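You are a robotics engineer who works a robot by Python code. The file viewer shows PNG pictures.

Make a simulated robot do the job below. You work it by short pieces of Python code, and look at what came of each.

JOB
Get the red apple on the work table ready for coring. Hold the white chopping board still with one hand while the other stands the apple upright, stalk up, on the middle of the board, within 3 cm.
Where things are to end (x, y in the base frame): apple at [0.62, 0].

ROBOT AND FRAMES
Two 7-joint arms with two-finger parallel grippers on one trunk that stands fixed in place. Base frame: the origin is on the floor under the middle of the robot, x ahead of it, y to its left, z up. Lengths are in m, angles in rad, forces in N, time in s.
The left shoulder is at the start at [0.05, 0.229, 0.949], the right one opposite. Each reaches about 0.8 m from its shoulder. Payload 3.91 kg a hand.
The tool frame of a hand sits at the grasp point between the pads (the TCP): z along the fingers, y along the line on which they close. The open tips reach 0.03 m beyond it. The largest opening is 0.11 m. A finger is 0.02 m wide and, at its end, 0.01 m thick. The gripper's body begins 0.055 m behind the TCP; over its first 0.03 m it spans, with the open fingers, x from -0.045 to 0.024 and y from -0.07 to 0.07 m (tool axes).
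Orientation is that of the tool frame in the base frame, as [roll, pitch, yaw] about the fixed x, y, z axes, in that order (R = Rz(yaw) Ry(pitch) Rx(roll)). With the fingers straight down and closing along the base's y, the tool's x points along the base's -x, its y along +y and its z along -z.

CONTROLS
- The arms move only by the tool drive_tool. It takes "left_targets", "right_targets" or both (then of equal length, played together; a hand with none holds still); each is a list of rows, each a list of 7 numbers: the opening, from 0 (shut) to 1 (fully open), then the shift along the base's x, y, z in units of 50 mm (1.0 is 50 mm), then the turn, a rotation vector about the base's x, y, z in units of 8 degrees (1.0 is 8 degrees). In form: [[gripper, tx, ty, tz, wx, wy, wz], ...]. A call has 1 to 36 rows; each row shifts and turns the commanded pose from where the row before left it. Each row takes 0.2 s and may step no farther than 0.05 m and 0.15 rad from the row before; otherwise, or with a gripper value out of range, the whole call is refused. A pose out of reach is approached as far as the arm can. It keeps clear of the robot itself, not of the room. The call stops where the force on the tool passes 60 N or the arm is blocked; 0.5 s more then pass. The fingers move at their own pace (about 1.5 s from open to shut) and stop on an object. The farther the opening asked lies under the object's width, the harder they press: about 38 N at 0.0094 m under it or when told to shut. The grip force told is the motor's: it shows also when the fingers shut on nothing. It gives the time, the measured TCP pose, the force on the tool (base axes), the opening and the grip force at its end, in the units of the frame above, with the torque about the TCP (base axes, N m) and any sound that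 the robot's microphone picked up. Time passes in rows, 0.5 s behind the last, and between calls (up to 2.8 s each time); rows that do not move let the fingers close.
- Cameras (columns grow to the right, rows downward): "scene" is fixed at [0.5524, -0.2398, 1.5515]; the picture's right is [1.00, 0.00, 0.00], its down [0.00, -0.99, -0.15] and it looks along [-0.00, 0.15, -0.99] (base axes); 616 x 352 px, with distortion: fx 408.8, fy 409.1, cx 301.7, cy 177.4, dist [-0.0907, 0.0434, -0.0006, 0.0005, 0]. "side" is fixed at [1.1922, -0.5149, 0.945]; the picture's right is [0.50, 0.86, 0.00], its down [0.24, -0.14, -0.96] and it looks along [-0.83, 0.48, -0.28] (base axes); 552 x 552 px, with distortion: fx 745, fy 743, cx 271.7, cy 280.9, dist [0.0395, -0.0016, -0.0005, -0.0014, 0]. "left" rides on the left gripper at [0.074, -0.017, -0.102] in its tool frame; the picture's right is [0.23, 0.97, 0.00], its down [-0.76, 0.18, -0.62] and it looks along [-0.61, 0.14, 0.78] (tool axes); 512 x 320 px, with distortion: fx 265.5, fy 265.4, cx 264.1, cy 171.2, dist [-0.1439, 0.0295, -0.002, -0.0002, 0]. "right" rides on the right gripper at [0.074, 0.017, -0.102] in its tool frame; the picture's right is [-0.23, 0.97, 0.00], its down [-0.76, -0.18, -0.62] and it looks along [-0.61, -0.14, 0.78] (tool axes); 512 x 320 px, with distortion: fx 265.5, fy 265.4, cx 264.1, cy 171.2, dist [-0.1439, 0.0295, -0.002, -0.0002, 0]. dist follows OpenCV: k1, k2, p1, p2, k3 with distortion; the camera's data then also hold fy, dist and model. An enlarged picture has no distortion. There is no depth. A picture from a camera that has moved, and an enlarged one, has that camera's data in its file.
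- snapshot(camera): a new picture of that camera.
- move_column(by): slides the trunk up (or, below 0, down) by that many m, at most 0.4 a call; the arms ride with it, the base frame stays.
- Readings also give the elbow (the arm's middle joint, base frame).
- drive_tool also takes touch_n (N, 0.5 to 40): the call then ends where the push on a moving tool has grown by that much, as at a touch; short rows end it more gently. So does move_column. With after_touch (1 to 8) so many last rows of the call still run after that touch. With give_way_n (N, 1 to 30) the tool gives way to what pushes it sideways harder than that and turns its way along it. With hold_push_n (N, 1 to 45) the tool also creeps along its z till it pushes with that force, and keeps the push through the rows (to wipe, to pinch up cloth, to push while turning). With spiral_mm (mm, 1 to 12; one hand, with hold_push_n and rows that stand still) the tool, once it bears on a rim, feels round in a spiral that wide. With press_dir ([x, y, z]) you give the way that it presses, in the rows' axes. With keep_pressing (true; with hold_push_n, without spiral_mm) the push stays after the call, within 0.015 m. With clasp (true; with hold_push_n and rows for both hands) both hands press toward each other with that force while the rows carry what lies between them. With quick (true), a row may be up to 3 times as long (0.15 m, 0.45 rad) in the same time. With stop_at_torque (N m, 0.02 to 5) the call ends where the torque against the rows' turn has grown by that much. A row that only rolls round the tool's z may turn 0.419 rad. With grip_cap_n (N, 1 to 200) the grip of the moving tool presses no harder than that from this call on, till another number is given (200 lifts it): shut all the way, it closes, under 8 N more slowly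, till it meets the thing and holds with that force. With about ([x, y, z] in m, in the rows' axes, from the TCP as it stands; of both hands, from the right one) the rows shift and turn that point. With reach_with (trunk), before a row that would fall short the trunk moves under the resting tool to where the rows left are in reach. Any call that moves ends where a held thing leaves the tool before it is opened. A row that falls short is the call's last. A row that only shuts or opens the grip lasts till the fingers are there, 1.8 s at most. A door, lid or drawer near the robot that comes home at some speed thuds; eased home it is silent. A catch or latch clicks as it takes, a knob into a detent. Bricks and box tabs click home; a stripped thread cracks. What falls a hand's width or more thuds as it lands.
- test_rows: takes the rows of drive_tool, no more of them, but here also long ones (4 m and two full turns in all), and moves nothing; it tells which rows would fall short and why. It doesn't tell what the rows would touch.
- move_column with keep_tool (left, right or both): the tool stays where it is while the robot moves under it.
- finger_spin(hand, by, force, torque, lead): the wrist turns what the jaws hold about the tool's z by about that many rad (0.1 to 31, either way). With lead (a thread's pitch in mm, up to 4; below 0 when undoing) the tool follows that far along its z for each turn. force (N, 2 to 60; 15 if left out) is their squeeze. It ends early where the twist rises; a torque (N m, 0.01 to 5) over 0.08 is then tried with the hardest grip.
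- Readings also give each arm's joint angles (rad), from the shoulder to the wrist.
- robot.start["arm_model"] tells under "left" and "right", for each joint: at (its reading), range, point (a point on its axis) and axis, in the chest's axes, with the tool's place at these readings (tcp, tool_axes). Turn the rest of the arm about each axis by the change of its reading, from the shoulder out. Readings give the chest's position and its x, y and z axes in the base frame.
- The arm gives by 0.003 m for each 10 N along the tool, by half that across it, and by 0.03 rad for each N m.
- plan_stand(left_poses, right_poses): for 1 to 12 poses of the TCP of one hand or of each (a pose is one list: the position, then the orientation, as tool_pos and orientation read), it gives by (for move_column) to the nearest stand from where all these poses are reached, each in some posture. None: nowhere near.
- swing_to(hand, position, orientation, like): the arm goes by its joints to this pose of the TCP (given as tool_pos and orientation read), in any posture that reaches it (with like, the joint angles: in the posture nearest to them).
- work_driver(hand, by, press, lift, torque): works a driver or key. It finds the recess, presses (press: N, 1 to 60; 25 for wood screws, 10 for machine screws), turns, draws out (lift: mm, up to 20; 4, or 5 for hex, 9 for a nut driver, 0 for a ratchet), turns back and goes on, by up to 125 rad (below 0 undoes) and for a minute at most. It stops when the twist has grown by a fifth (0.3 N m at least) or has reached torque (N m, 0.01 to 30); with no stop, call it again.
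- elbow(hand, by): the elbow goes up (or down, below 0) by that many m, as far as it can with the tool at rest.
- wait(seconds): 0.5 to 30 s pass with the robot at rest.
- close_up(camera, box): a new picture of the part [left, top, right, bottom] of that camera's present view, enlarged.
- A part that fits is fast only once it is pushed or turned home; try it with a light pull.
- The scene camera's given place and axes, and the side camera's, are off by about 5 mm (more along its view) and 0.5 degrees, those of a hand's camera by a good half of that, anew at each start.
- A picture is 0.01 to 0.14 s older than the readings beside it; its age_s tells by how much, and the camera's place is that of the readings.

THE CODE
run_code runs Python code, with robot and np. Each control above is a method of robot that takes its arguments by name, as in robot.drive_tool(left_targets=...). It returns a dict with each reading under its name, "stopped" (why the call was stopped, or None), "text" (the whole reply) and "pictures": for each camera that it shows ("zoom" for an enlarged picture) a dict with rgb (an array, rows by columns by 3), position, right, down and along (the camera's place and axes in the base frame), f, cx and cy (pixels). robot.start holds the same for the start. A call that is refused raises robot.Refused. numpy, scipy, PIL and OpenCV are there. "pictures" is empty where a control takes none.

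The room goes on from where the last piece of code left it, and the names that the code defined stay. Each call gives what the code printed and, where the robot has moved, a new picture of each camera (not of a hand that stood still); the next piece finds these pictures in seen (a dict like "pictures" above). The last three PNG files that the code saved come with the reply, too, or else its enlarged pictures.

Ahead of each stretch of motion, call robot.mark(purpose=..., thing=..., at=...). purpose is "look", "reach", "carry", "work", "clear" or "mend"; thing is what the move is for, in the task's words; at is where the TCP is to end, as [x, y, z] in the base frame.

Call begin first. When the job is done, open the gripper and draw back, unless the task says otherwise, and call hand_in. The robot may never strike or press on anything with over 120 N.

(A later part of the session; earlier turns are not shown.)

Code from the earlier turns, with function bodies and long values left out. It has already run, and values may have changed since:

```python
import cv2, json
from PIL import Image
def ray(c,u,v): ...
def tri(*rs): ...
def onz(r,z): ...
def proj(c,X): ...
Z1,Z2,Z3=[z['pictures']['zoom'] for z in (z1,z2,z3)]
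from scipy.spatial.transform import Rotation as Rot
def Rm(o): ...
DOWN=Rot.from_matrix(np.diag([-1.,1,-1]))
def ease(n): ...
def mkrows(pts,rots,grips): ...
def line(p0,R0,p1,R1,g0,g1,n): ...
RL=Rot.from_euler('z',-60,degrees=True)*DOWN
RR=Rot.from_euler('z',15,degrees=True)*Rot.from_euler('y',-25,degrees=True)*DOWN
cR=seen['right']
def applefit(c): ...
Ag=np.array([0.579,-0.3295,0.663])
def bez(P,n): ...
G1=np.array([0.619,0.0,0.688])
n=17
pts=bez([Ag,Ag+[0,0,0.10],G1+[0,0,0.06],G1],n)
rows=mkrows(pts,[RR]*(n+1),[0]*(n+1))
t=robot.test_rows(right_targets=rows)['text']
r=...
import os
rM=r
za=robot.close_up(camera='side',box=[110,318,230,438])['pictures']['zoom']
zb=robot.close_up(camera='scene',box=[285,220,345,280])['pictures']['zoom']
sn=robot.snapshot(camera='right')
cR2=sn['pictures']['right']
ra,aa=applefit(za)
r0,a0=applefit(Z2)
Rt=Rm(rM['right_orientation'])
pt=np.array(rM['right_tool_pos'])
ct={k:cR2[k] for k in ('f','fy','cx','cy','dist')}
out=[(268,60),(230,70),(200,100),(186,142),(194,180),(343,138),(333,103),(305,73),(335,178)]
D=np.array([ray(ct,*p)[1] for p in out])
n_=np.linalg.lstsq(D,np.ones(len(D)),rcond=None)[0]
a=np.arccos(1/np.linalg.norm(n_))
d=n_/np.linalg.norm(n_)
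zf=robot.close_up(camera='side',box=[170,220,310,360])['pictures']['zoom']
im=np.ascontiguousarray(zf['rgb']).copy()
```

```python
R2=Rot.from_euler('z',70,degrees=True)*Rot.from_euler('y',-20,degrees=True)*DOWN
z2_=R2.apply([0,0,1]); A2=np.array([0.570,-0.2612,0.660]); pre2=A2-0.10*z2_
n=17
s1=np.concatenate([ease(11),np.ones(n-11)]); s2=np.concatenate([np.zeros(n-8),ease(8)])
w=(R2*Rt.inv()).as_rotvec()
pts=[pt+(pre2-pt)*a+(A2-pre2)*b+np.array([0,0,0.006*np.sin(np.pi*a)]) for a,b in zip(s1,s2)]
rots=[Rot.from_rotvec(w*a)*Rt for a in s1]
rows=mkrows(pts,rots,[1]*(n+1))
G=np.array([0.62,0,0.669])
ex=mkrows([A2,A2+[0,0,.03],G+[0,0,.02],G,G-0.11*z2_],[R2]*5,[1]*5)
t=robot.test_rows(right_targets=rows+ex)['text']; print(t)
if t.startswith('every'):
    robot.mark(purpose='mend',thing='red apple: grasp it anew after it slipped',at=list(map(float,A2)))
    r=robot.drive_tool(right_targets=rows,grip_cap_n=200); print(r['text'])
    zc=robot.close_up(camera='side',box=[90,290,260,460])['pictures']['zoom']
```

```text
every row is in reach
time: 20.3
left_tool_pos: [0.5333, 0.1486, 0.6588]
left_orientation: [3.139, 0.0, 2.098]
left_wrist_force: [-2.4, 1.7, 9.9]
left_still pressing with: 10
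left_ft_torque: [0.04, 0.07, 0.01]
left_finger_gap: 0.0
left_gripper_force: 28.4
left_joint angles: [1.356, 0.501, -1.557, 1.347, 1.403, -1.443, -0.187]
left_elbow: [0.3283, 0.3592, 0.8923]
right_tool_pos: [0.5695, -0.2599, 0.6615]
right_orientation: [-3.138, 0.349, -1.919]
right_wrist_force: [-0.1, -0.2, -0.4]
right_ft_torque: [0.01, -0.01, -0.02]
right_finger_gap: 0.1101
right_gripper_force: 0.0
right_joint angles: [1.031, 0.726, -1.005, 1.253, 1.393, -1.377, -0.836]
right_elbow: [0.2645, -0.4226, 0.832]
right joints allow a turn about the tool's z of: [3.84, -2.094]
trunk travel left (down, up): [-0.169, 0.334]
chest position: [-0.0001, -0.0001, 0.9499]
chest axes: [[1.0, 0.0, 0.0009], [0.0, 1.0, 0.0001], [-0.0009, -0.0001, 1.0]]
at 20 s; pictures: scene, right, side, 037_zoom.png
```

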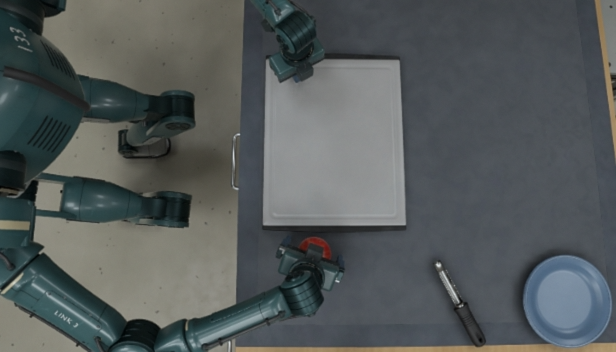

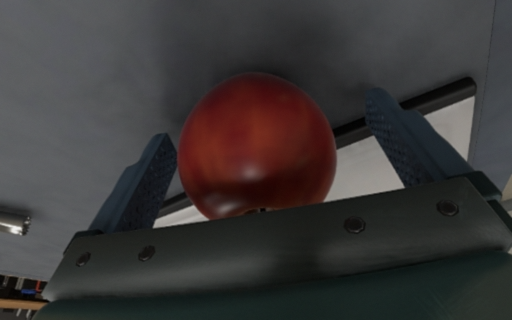

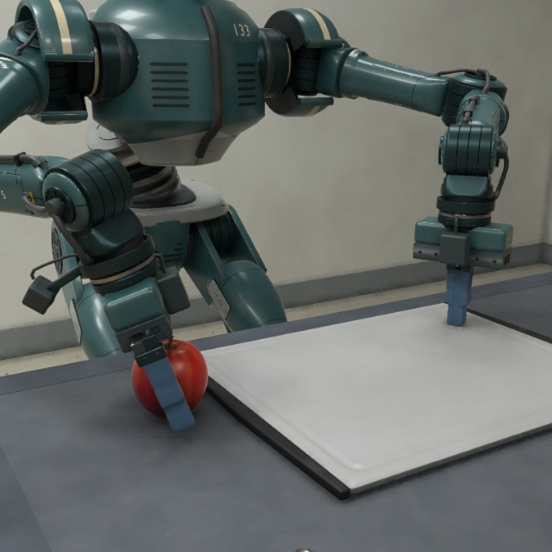

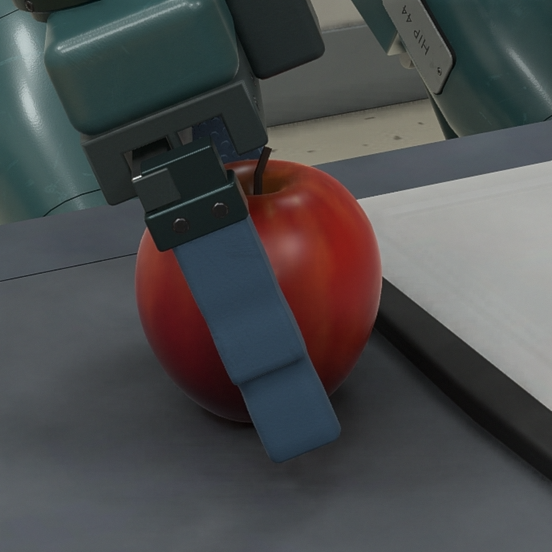

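```python
out=[(252,73),(215,85),(190,113),(178,155),(185,190),(337,152),(326,115),(295,85),(330,188)]
D=np.array([ray(ct,*p)[1] for p in out]); n_=np.linalg.lstsq(D,np.ones(len(D)),rcond=None)[0]; a=np.arccos(1/np.linalg.norm(n_)); d=n_/np.linalg.norm(n_)
at=ct['position']+d*0.0372/np.sin(a); print('apple in tool',at)
if abs(at[0])<0.004:
    U=A2+[0,0,0.03]
    robot.mark(purpose='mend',thing='red apple: grip firmly and lift',at=list(map(float,U)))
    r=robot.drive_tool(right_targets=[[0]*7]*2); print({k:r[k] for k in('right_finger_gap','right_gripper_force','right_wrist_force','right_tool_pos','stopped')})
    g1=robot.snapshot(camera='right')['pictures']['right']
    if r['right_finger_gap']>0.062:
        r=robot.drive_tool(right_targets=line(A2,R2,U,R2,0,0,5)); print(r['text'])
        g2=robot.snapshot(camera='right')['pictures']['right']
        zc=robot.close_up(camera='side',box=[90,270,260,440])['pictures']['zoom']
        Image.fromarray(np.hstack([g1['rgb'],g2['rgb']])).save('g.png'); Image.fromarray(zc['rgb']).save('s.png')
```

```text
apple in tool [ 0.0025 -0.0023  0.002 ]
{'right_finger_gap': 0.0697, 'right_gripper_force': 37.8, 'right_wrist_force': [-1.1, 1.4, 1.2], 'right_tool_pos': [0.5703, -0.2606, 0.6612], 'stopped': None}
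time: 23.3
left_tool_pos: [0.5333, 0.1486, 0.6588]
left_orientation: [3.139, 0.0, 2.098]
left_wrist_force: [-1.9, 2.1, 9.4]
left_still pressing with: 10
left_ft_torque: [-0.01, 0.08, -0.03]
left_finger_gap: 0.0
left_gripper_force: 28.0
left_joint angles: [1.356, 0.501, -1.557, 1.349, 1.403, -1.443, -0.187]
left_elbow: [0.3254, 0.3617, 0.8927]
right_tool_pos: [0.5705, -0.2612, 0.6906]
right_orientation: [-3.139, 0.349, -1.919]
right_wrist_force: [-0.1, -0.1, -1.6]
right_ft_torque: [-0.02, 0.0, -0.02]
right_finger_gap: 0.0697
right_gripper_force: 37.6
right_joint angles: [1.072, 0.738, -0.986, 1.285, 1.405, -1.435, -0.808]
right_elbow: [0.2672, -0.4259, 0.8453]
right joints allow a turn about the tool's z of: [3.84, -2.094]
trunk travel left (down, up): [-0.169, 0.334]
chest position: [-0.0, -0.0001, 0.9499]
chest axes: [[1.0, 0.0, 0.0008], [0.0, 1.0, 0.0002], [-0.0008, -0.0002, 1.0]]
at 23 s; pictures: scene, right, side, g.png, s.png
```

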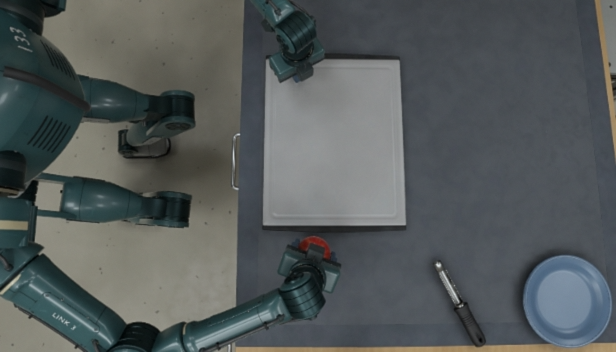

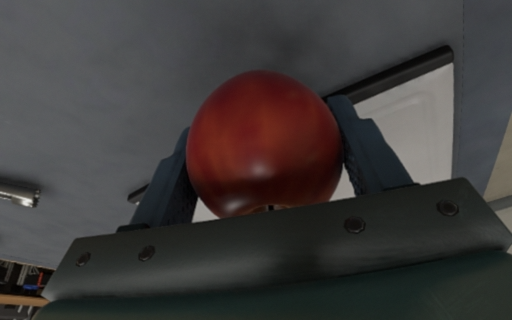

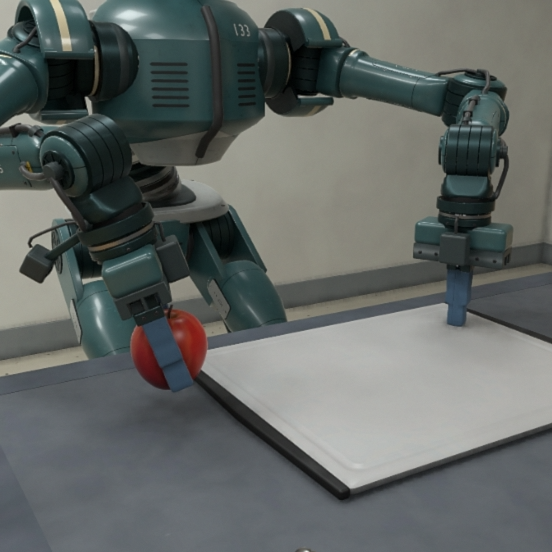

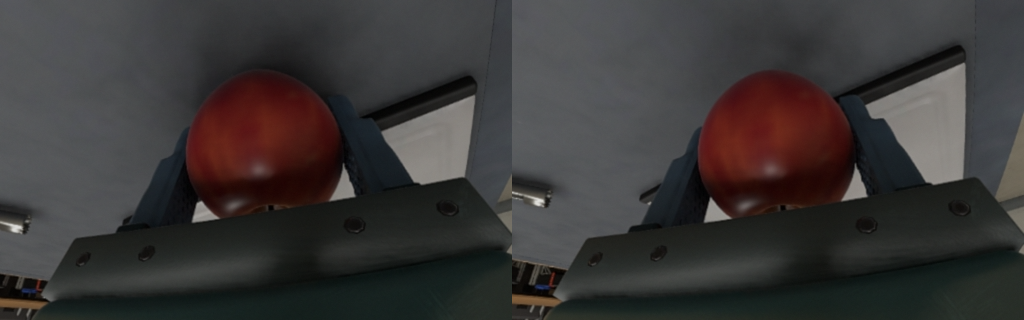

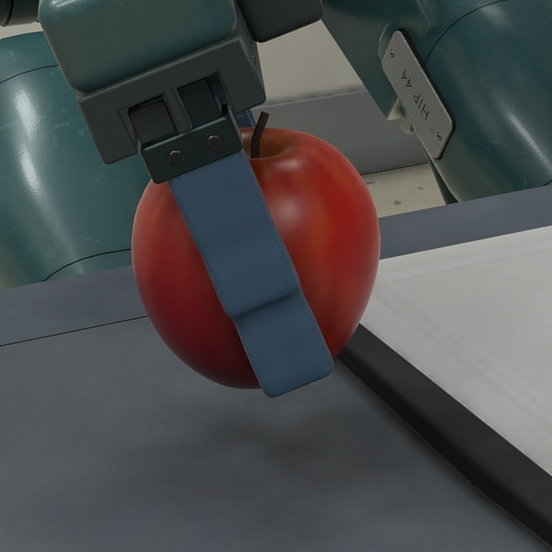

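```python
G1=np.array([0.62,0.001,0.681]); n=14
pts=bez([U,U+(G1-U)*0.28+[0,0,0.012],U+(G1-U)*0.8+[0,0,0.014],G1],n)
rows=mkrows(pts,[R2]*(n+1),[0]*(n+1))
t=robot.test_rows(right_targets=rows)['text']; print(t)
if t.startswith('every'):
    robot.mark(purpose='carry',thing='red apple',at=[0.62,0.001,0.669])
    r=robot.drive_tool(right_targets=rows); print(r['text'])
    zc=robot.close_up(camera='side',box=[320,230,510,420])['pictures']['zoom']
```

```text
every row is in reach
time: 26.4
left_tool_pos: [0.5334, 0.1486, 0.6588]
left_orientation: [3.139, 0.0, 2.098]
left_wrist_force: [-1.5, 0.2, 9.6]
left_still pressing with: 10
left_ft_torque: [0.01, 0.09, -0.01]
left_finger_gap: 0.0
left_gripper_force: 27.9
left_joint angles: [1.358, 0.503, -1.555, 1.349, 1.405, -1.445, -0.187]
left_elbow: [0.324, 0.3608, 0.8888]
right_tool_pos: [0.6205, 0.002, 0.6809]
right_orientation: [-3.139, 0.347, -1.921]
right_wrist_force: [-0.2, -0.1, -1.7]
right_ft_torque: [-0.02, -0.01, 0.03]
right_finger_gap: 0.0697
right_gripper_force: 37.7
right_joint angles: [1.237, 0.044, -1.115, 0.773, 1.218, -1.328, -0.6]
right_elbow: [0.3444, -0.221, 0.8538]
right joints allow a turn about the tool's z of: [3.665, -2.443]
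trunk travel left (down, up): [-0.169, 0.334]
chest position: [-0.0008, 0.0007, 0.9477]
chest axes: [[1.0, 0.0, 0.0008], [0.0, 1.0, 0.0002], [-0.0008, -0.0002, 1.0]]
at 26 s; pictures: scene, right, side, 047_zoom.png
```

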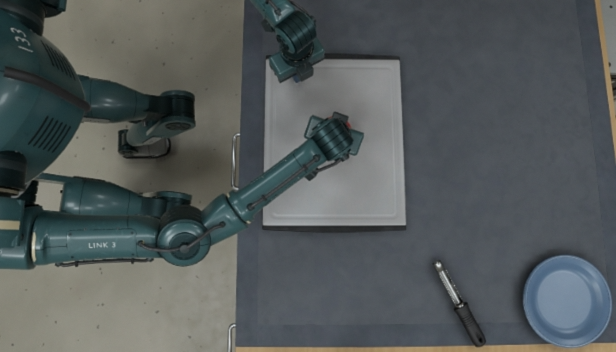

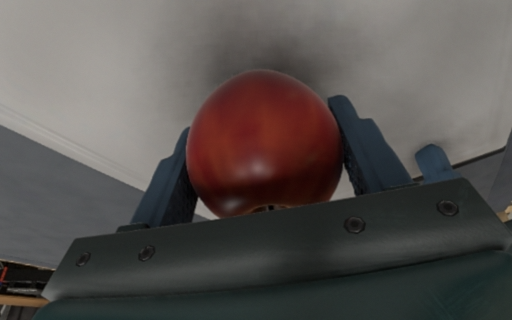

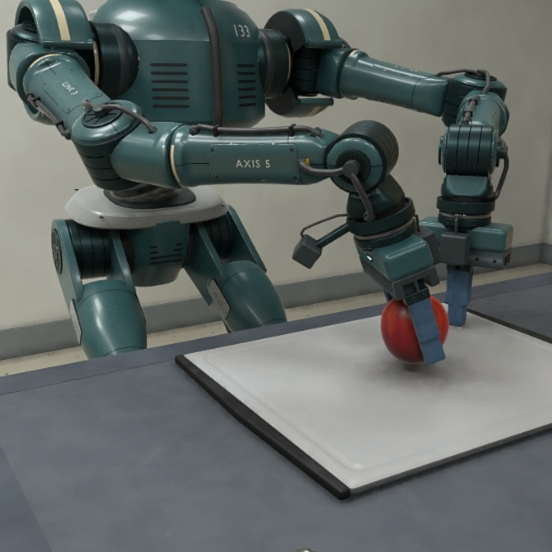

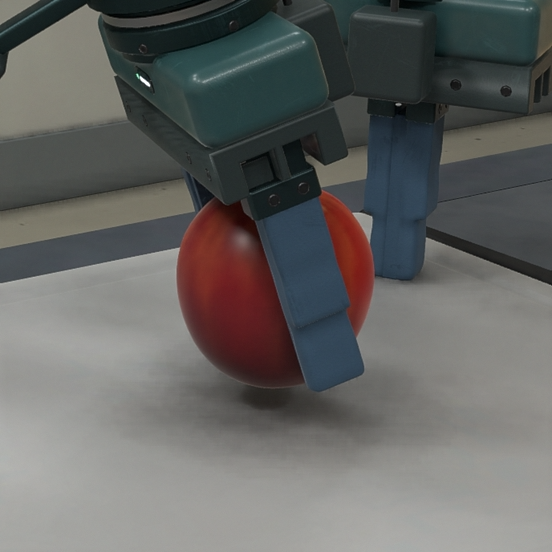

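```python
r=robot.drive_tool(right_targets=[[0,0,0,-0.04,0,0,0]]*10,touch_n=2.5); print(r['text'])
zc=robot.close_up(camera='side',box=[320,230,510,420])['pictures']['zoom']
```

```text
time: 28.6
left_tool_pos: [0.5334, 0.1486, 0.6588]
left_orientation: [3.139, 0.0, 2.098]
left_wrist_force: [-2.3, 1.2, 9.8]
left_still pressing with: 10
left_ft_torque: [0.02, 0.09, -0.04]
left_finger_gap: 0.0
left_gripper_force: 28.4
left_joint angles: [1.358, 0.503, -1.555, 1.349, 1.405, -1.445, -0.187]
left_elbow: [0.324, 0.3608, 0.8888]
right_tool_pos: [0.6195, 0.0013, 0.6702]
right_orientation: [-3.139, 0.347, -1.921]
right_wrist_force: [0.3, 0.2, -1.5]
right_ft_torque: [0.01, -0.01, -0.01]
right_finger_gap: 0.0697
right_gripper_force: 37.9
right_joint angles: [1.222, 0.035, -1.115, 0.752, 1.21, -1.309, -0.616]
right_elbow: [0.347, -0.2212, 0.8498]
right joints allow a turn about the tool's z of: [3.665, -2.269]
trunk travel left (down, up): [-0.169, 0.334]
chest position: [-0.0009, 0.0007, 0.9477]
chest axes: [[1.0, 0.0, 0.0009], [0.0, 1.0, 0.0001], [-0.0009, -0.0001, 1.0]]
stopped in row 8 (right hand): the force on the tool changed by as much as was asked; the commanded pose now lies on the row's line, as far along as the tool got
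at 29 s; pictures: scene, right, side, 050_zoom.png
```

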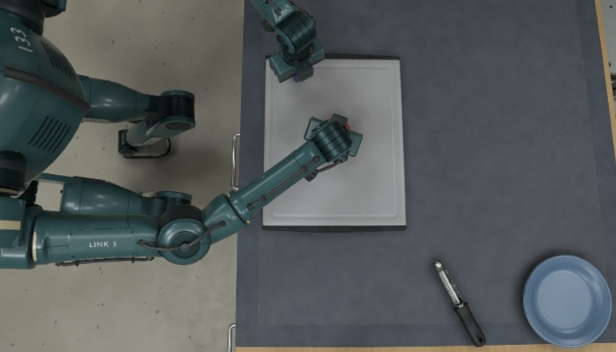

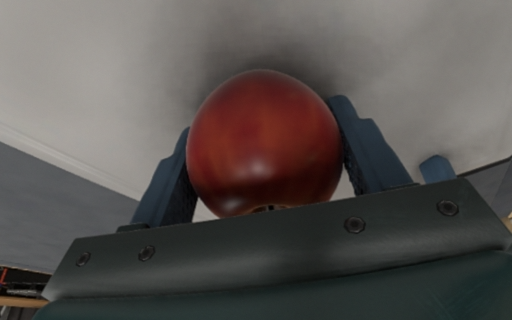

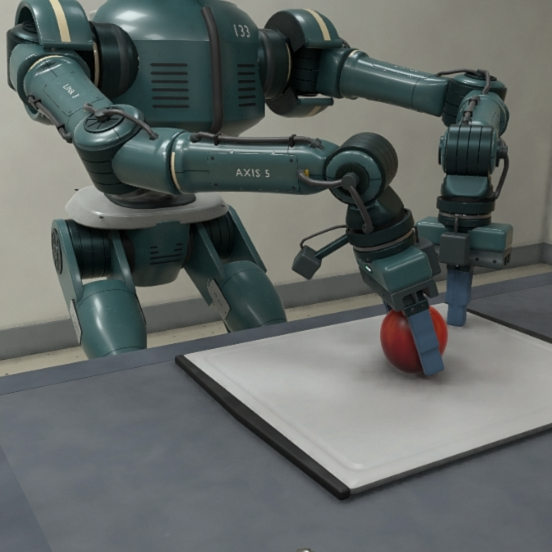

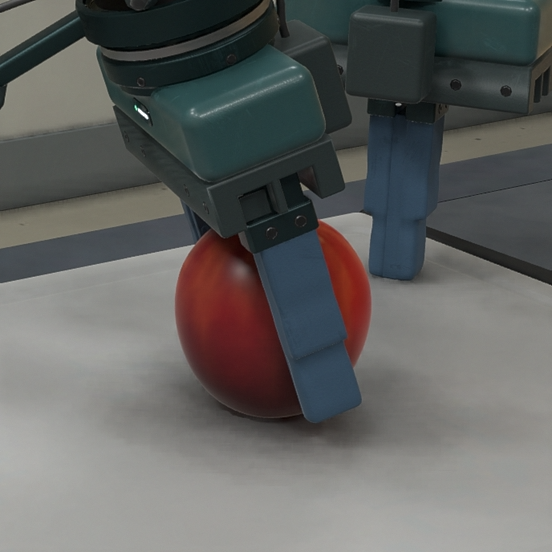

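```python
p0=np.array(r['right_tool_pos']); E=np.array([0.53,-0.17,0.82]); n=12
pts=bez([p0,p0-0.12*z2_,E+[0.04,0.07,-0.005],E],n)
rows=[[1,0,0,0,0,0,0]]+mkrows(pts,[R2]*(n+1),[1]*(n+1))
t=robot.test_rows(right_targets=rows)['text']; print(t)
if t.startswith('every'):
    robot.mark(purpose='clear',thing='red apple',at=list(map(float,E)))
    r=robot.drive_tool(right_targets=rows); print(r['text'])
    zc=robot.close_up(camera='side',box=[355,278,475,398])['pictures']['zoom']
    zd=robot.close_up(camera='scene',box=[305,105,365,165])['pictures']['zoom']
    print(onz(applefit(zd)[0],0.667),tri(applefit(zd)[0],applefit(zc)[0]))
```

```text
every row is in reach
time: 32.2
left_tool_pos: [0.5334, 0.1486, 0.6588]
left_orientation: [3.139, 0.0, 2.098]
left_wrist_force: [-2.3, 1.4, 10.2]
left_still pressing with: 10
left_ft_torque: [0.03, 0.1, 0.0]
left_finger_gap: 0.0
left_gripper_force: 28.7
left_joint angles: [1.358, 0.501, -1.555, 1.349, 1.403, -1.445, -0.187]
left_elbow: [0.324, 0.3608, 0.8888]
right_tool_pos: [0.5299, -0.1693, 0.8193]
right_orientation: [-3.138, 0.35, -1.92]
right_wrist_force: [-0.8, 0.9, 0.3]
right_ft_torque: [0.02, -0.02, 0.0]
right_finger_gap: 0.1095
right_gripper_force: 0.0
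right_joint angles: [1.239, 0.653, -0.909, 1.562, 1.428, -1.689, -0.422]
right_elbow: [0.2961, -0.4063, 0.8766]
right joints allow a turn about the tool's z of: [3.491, -2.443]
trunk travel left (down, up): [-0.169, 0.334]
chest position: [-0.001, 0.0007, 0.9476]
chest axes: [[1.0, 0.0, 0.0011], [0.0, 1.0, 0.0002], [-0.0011, -0.0002, 1.0]]
[ 0.6262 -0.0024  0.667 ] (array([ 0.6248, -0.0042,  0.6654]), [0.0026421888071728114, 0.002642188807172854])
at 32 s; pictures: scene, right, side, 054_zoom.png, 055_zoom.png
```

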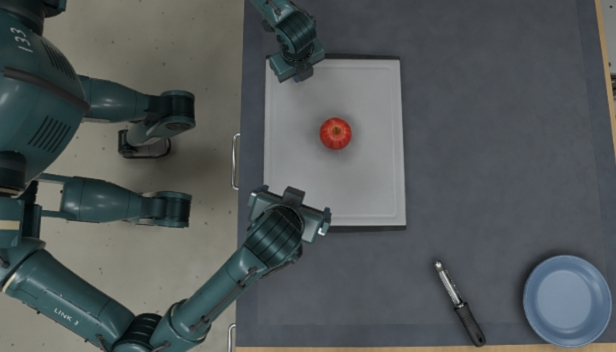

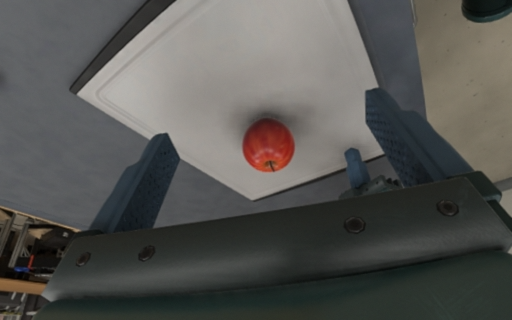

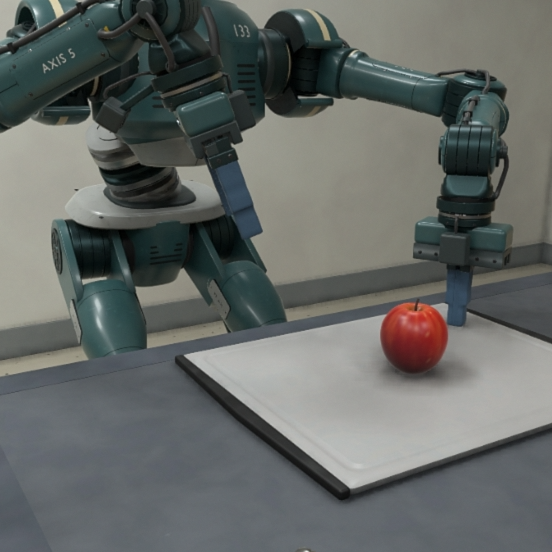

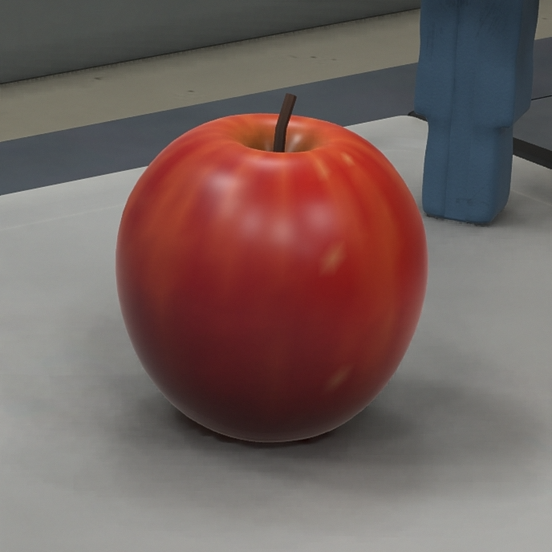

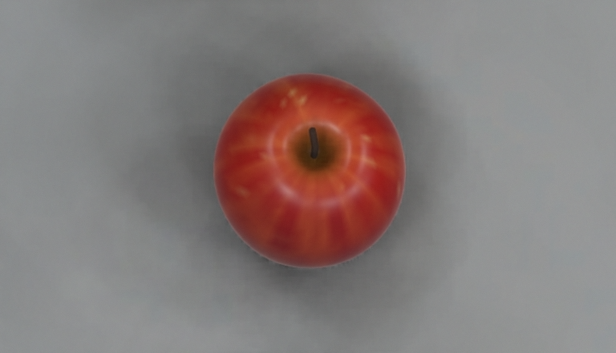

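```python
p0=np.array(r['left_tool_pos']); E=np.array([0.50,0.21,0.82]); n=10
pts=bez([p0,p0+[0,0,0.08],E+[0.015,-0.03,-0.04],E],n)
rows=mkrows(pts,[RL]*(n+1),[0,0,0,0,0.15,0.3,0.45,0.6,0.75,0.9,1])
t=robot.test_rows(left_targets=rows)['text']; print(t)
if t.startswith('every'):
    robot.mark(purpose='clear',thing='white chopping board',at=list(map(float,E)))
    r=robot.drive_tool(left_targets=rows); print(r['text'])
    zc=robot.close_up(camera='side',box=[355,278,475,398])['pictures']['zoom']
    zd=robot.close_up(camera='scene',box=[235,40,435,240])['pictures']['zoom']
    print('apple',onz(applefit(zd)[0],0.667),'board middle at start',np.mean([onz(ray(Z3,*p),0.629) for p in((181,326),(431,327),(186,36),(421,37))],0))
```

```text
every row is in reach
time: 34.5
left_tool_pos: [0.5005, 0.2121, 0.8153]
left_orientation: [-3.139, 0.003, 2.099]
left_wrist_force: [-0.7, 0.4, -0.7]
left_ft_torque: [-0.01, 0.0, 0.04]
left_finger_gap: 0.1098
left_gripper_force: 0.1
left_joint angles: [1.585, 0.735, -1.414, 1.592, 1.587, -1.737, -0.185]
left_elbow: [0.2914, 0.4219, 0.9584]
right_tool_pos: [0.5315, -0.1703, 0.8185]
right_orientation: [-3.138, 0.348, -1.92]
right_wrist_force: [-0.2, -0.5, -0.2]
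right_ft_torque: [-0.01, -0.01, -0.01]
right_finger_gap: 0.1095
right_gripper_force: 0.1
right_joint angles: [1.239, 0.651, -0.911, 1.562, 1.428, -1.689, -0.422]
right_elbow: [0.2957, -0.4029, 0.879]
left joints allow a turn about the tool's z of: [2.793, -3.142]
trunk travel left (down, up): [-0.168, 0.335]
chest position: [-0.0003, 0.0008, 0.948]
chest axes: [[1.0, 0.0, 0.0001], [0.0, 1.0, 0.0], [-0.0001, 0.0, 1.0]]
apple [ 0.6259 -0.002   0.667 ] board middle at start [ 0.626  -0.0058  0.629 ]
at 35 s; pictures: scene, left, side, 059_zoom.png, 060_zoom.png
```

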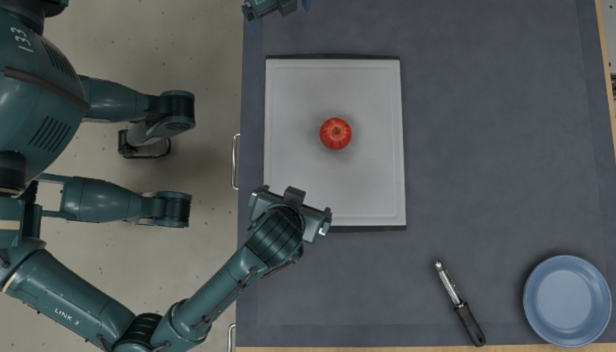

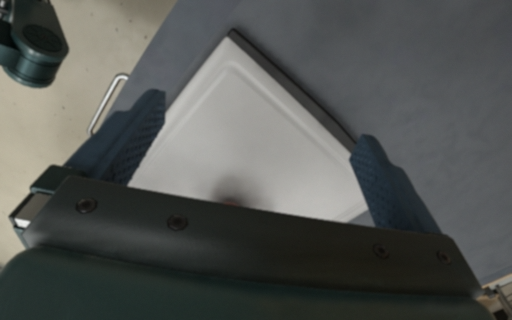

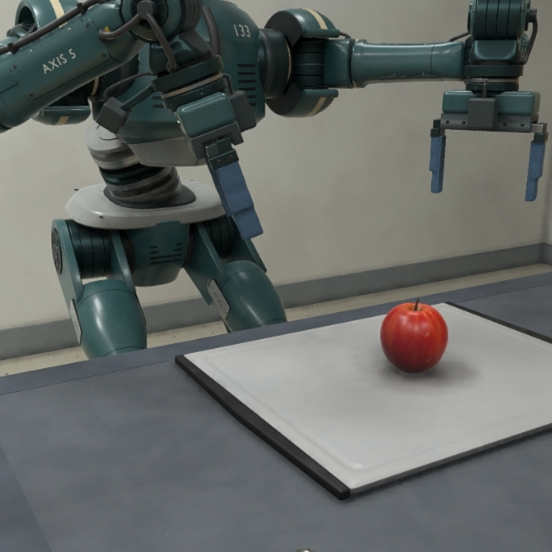

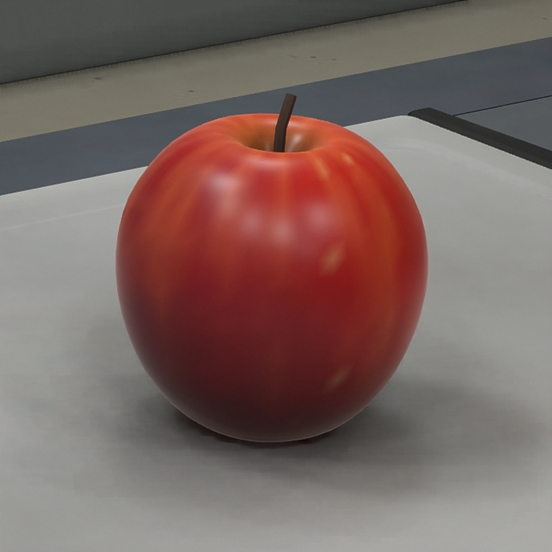

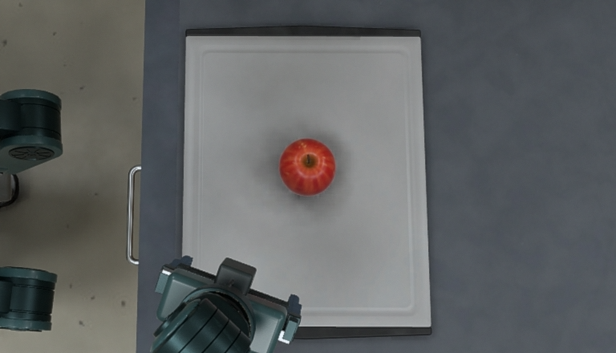

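Request:
hand_in()

```text
Handed in.
```

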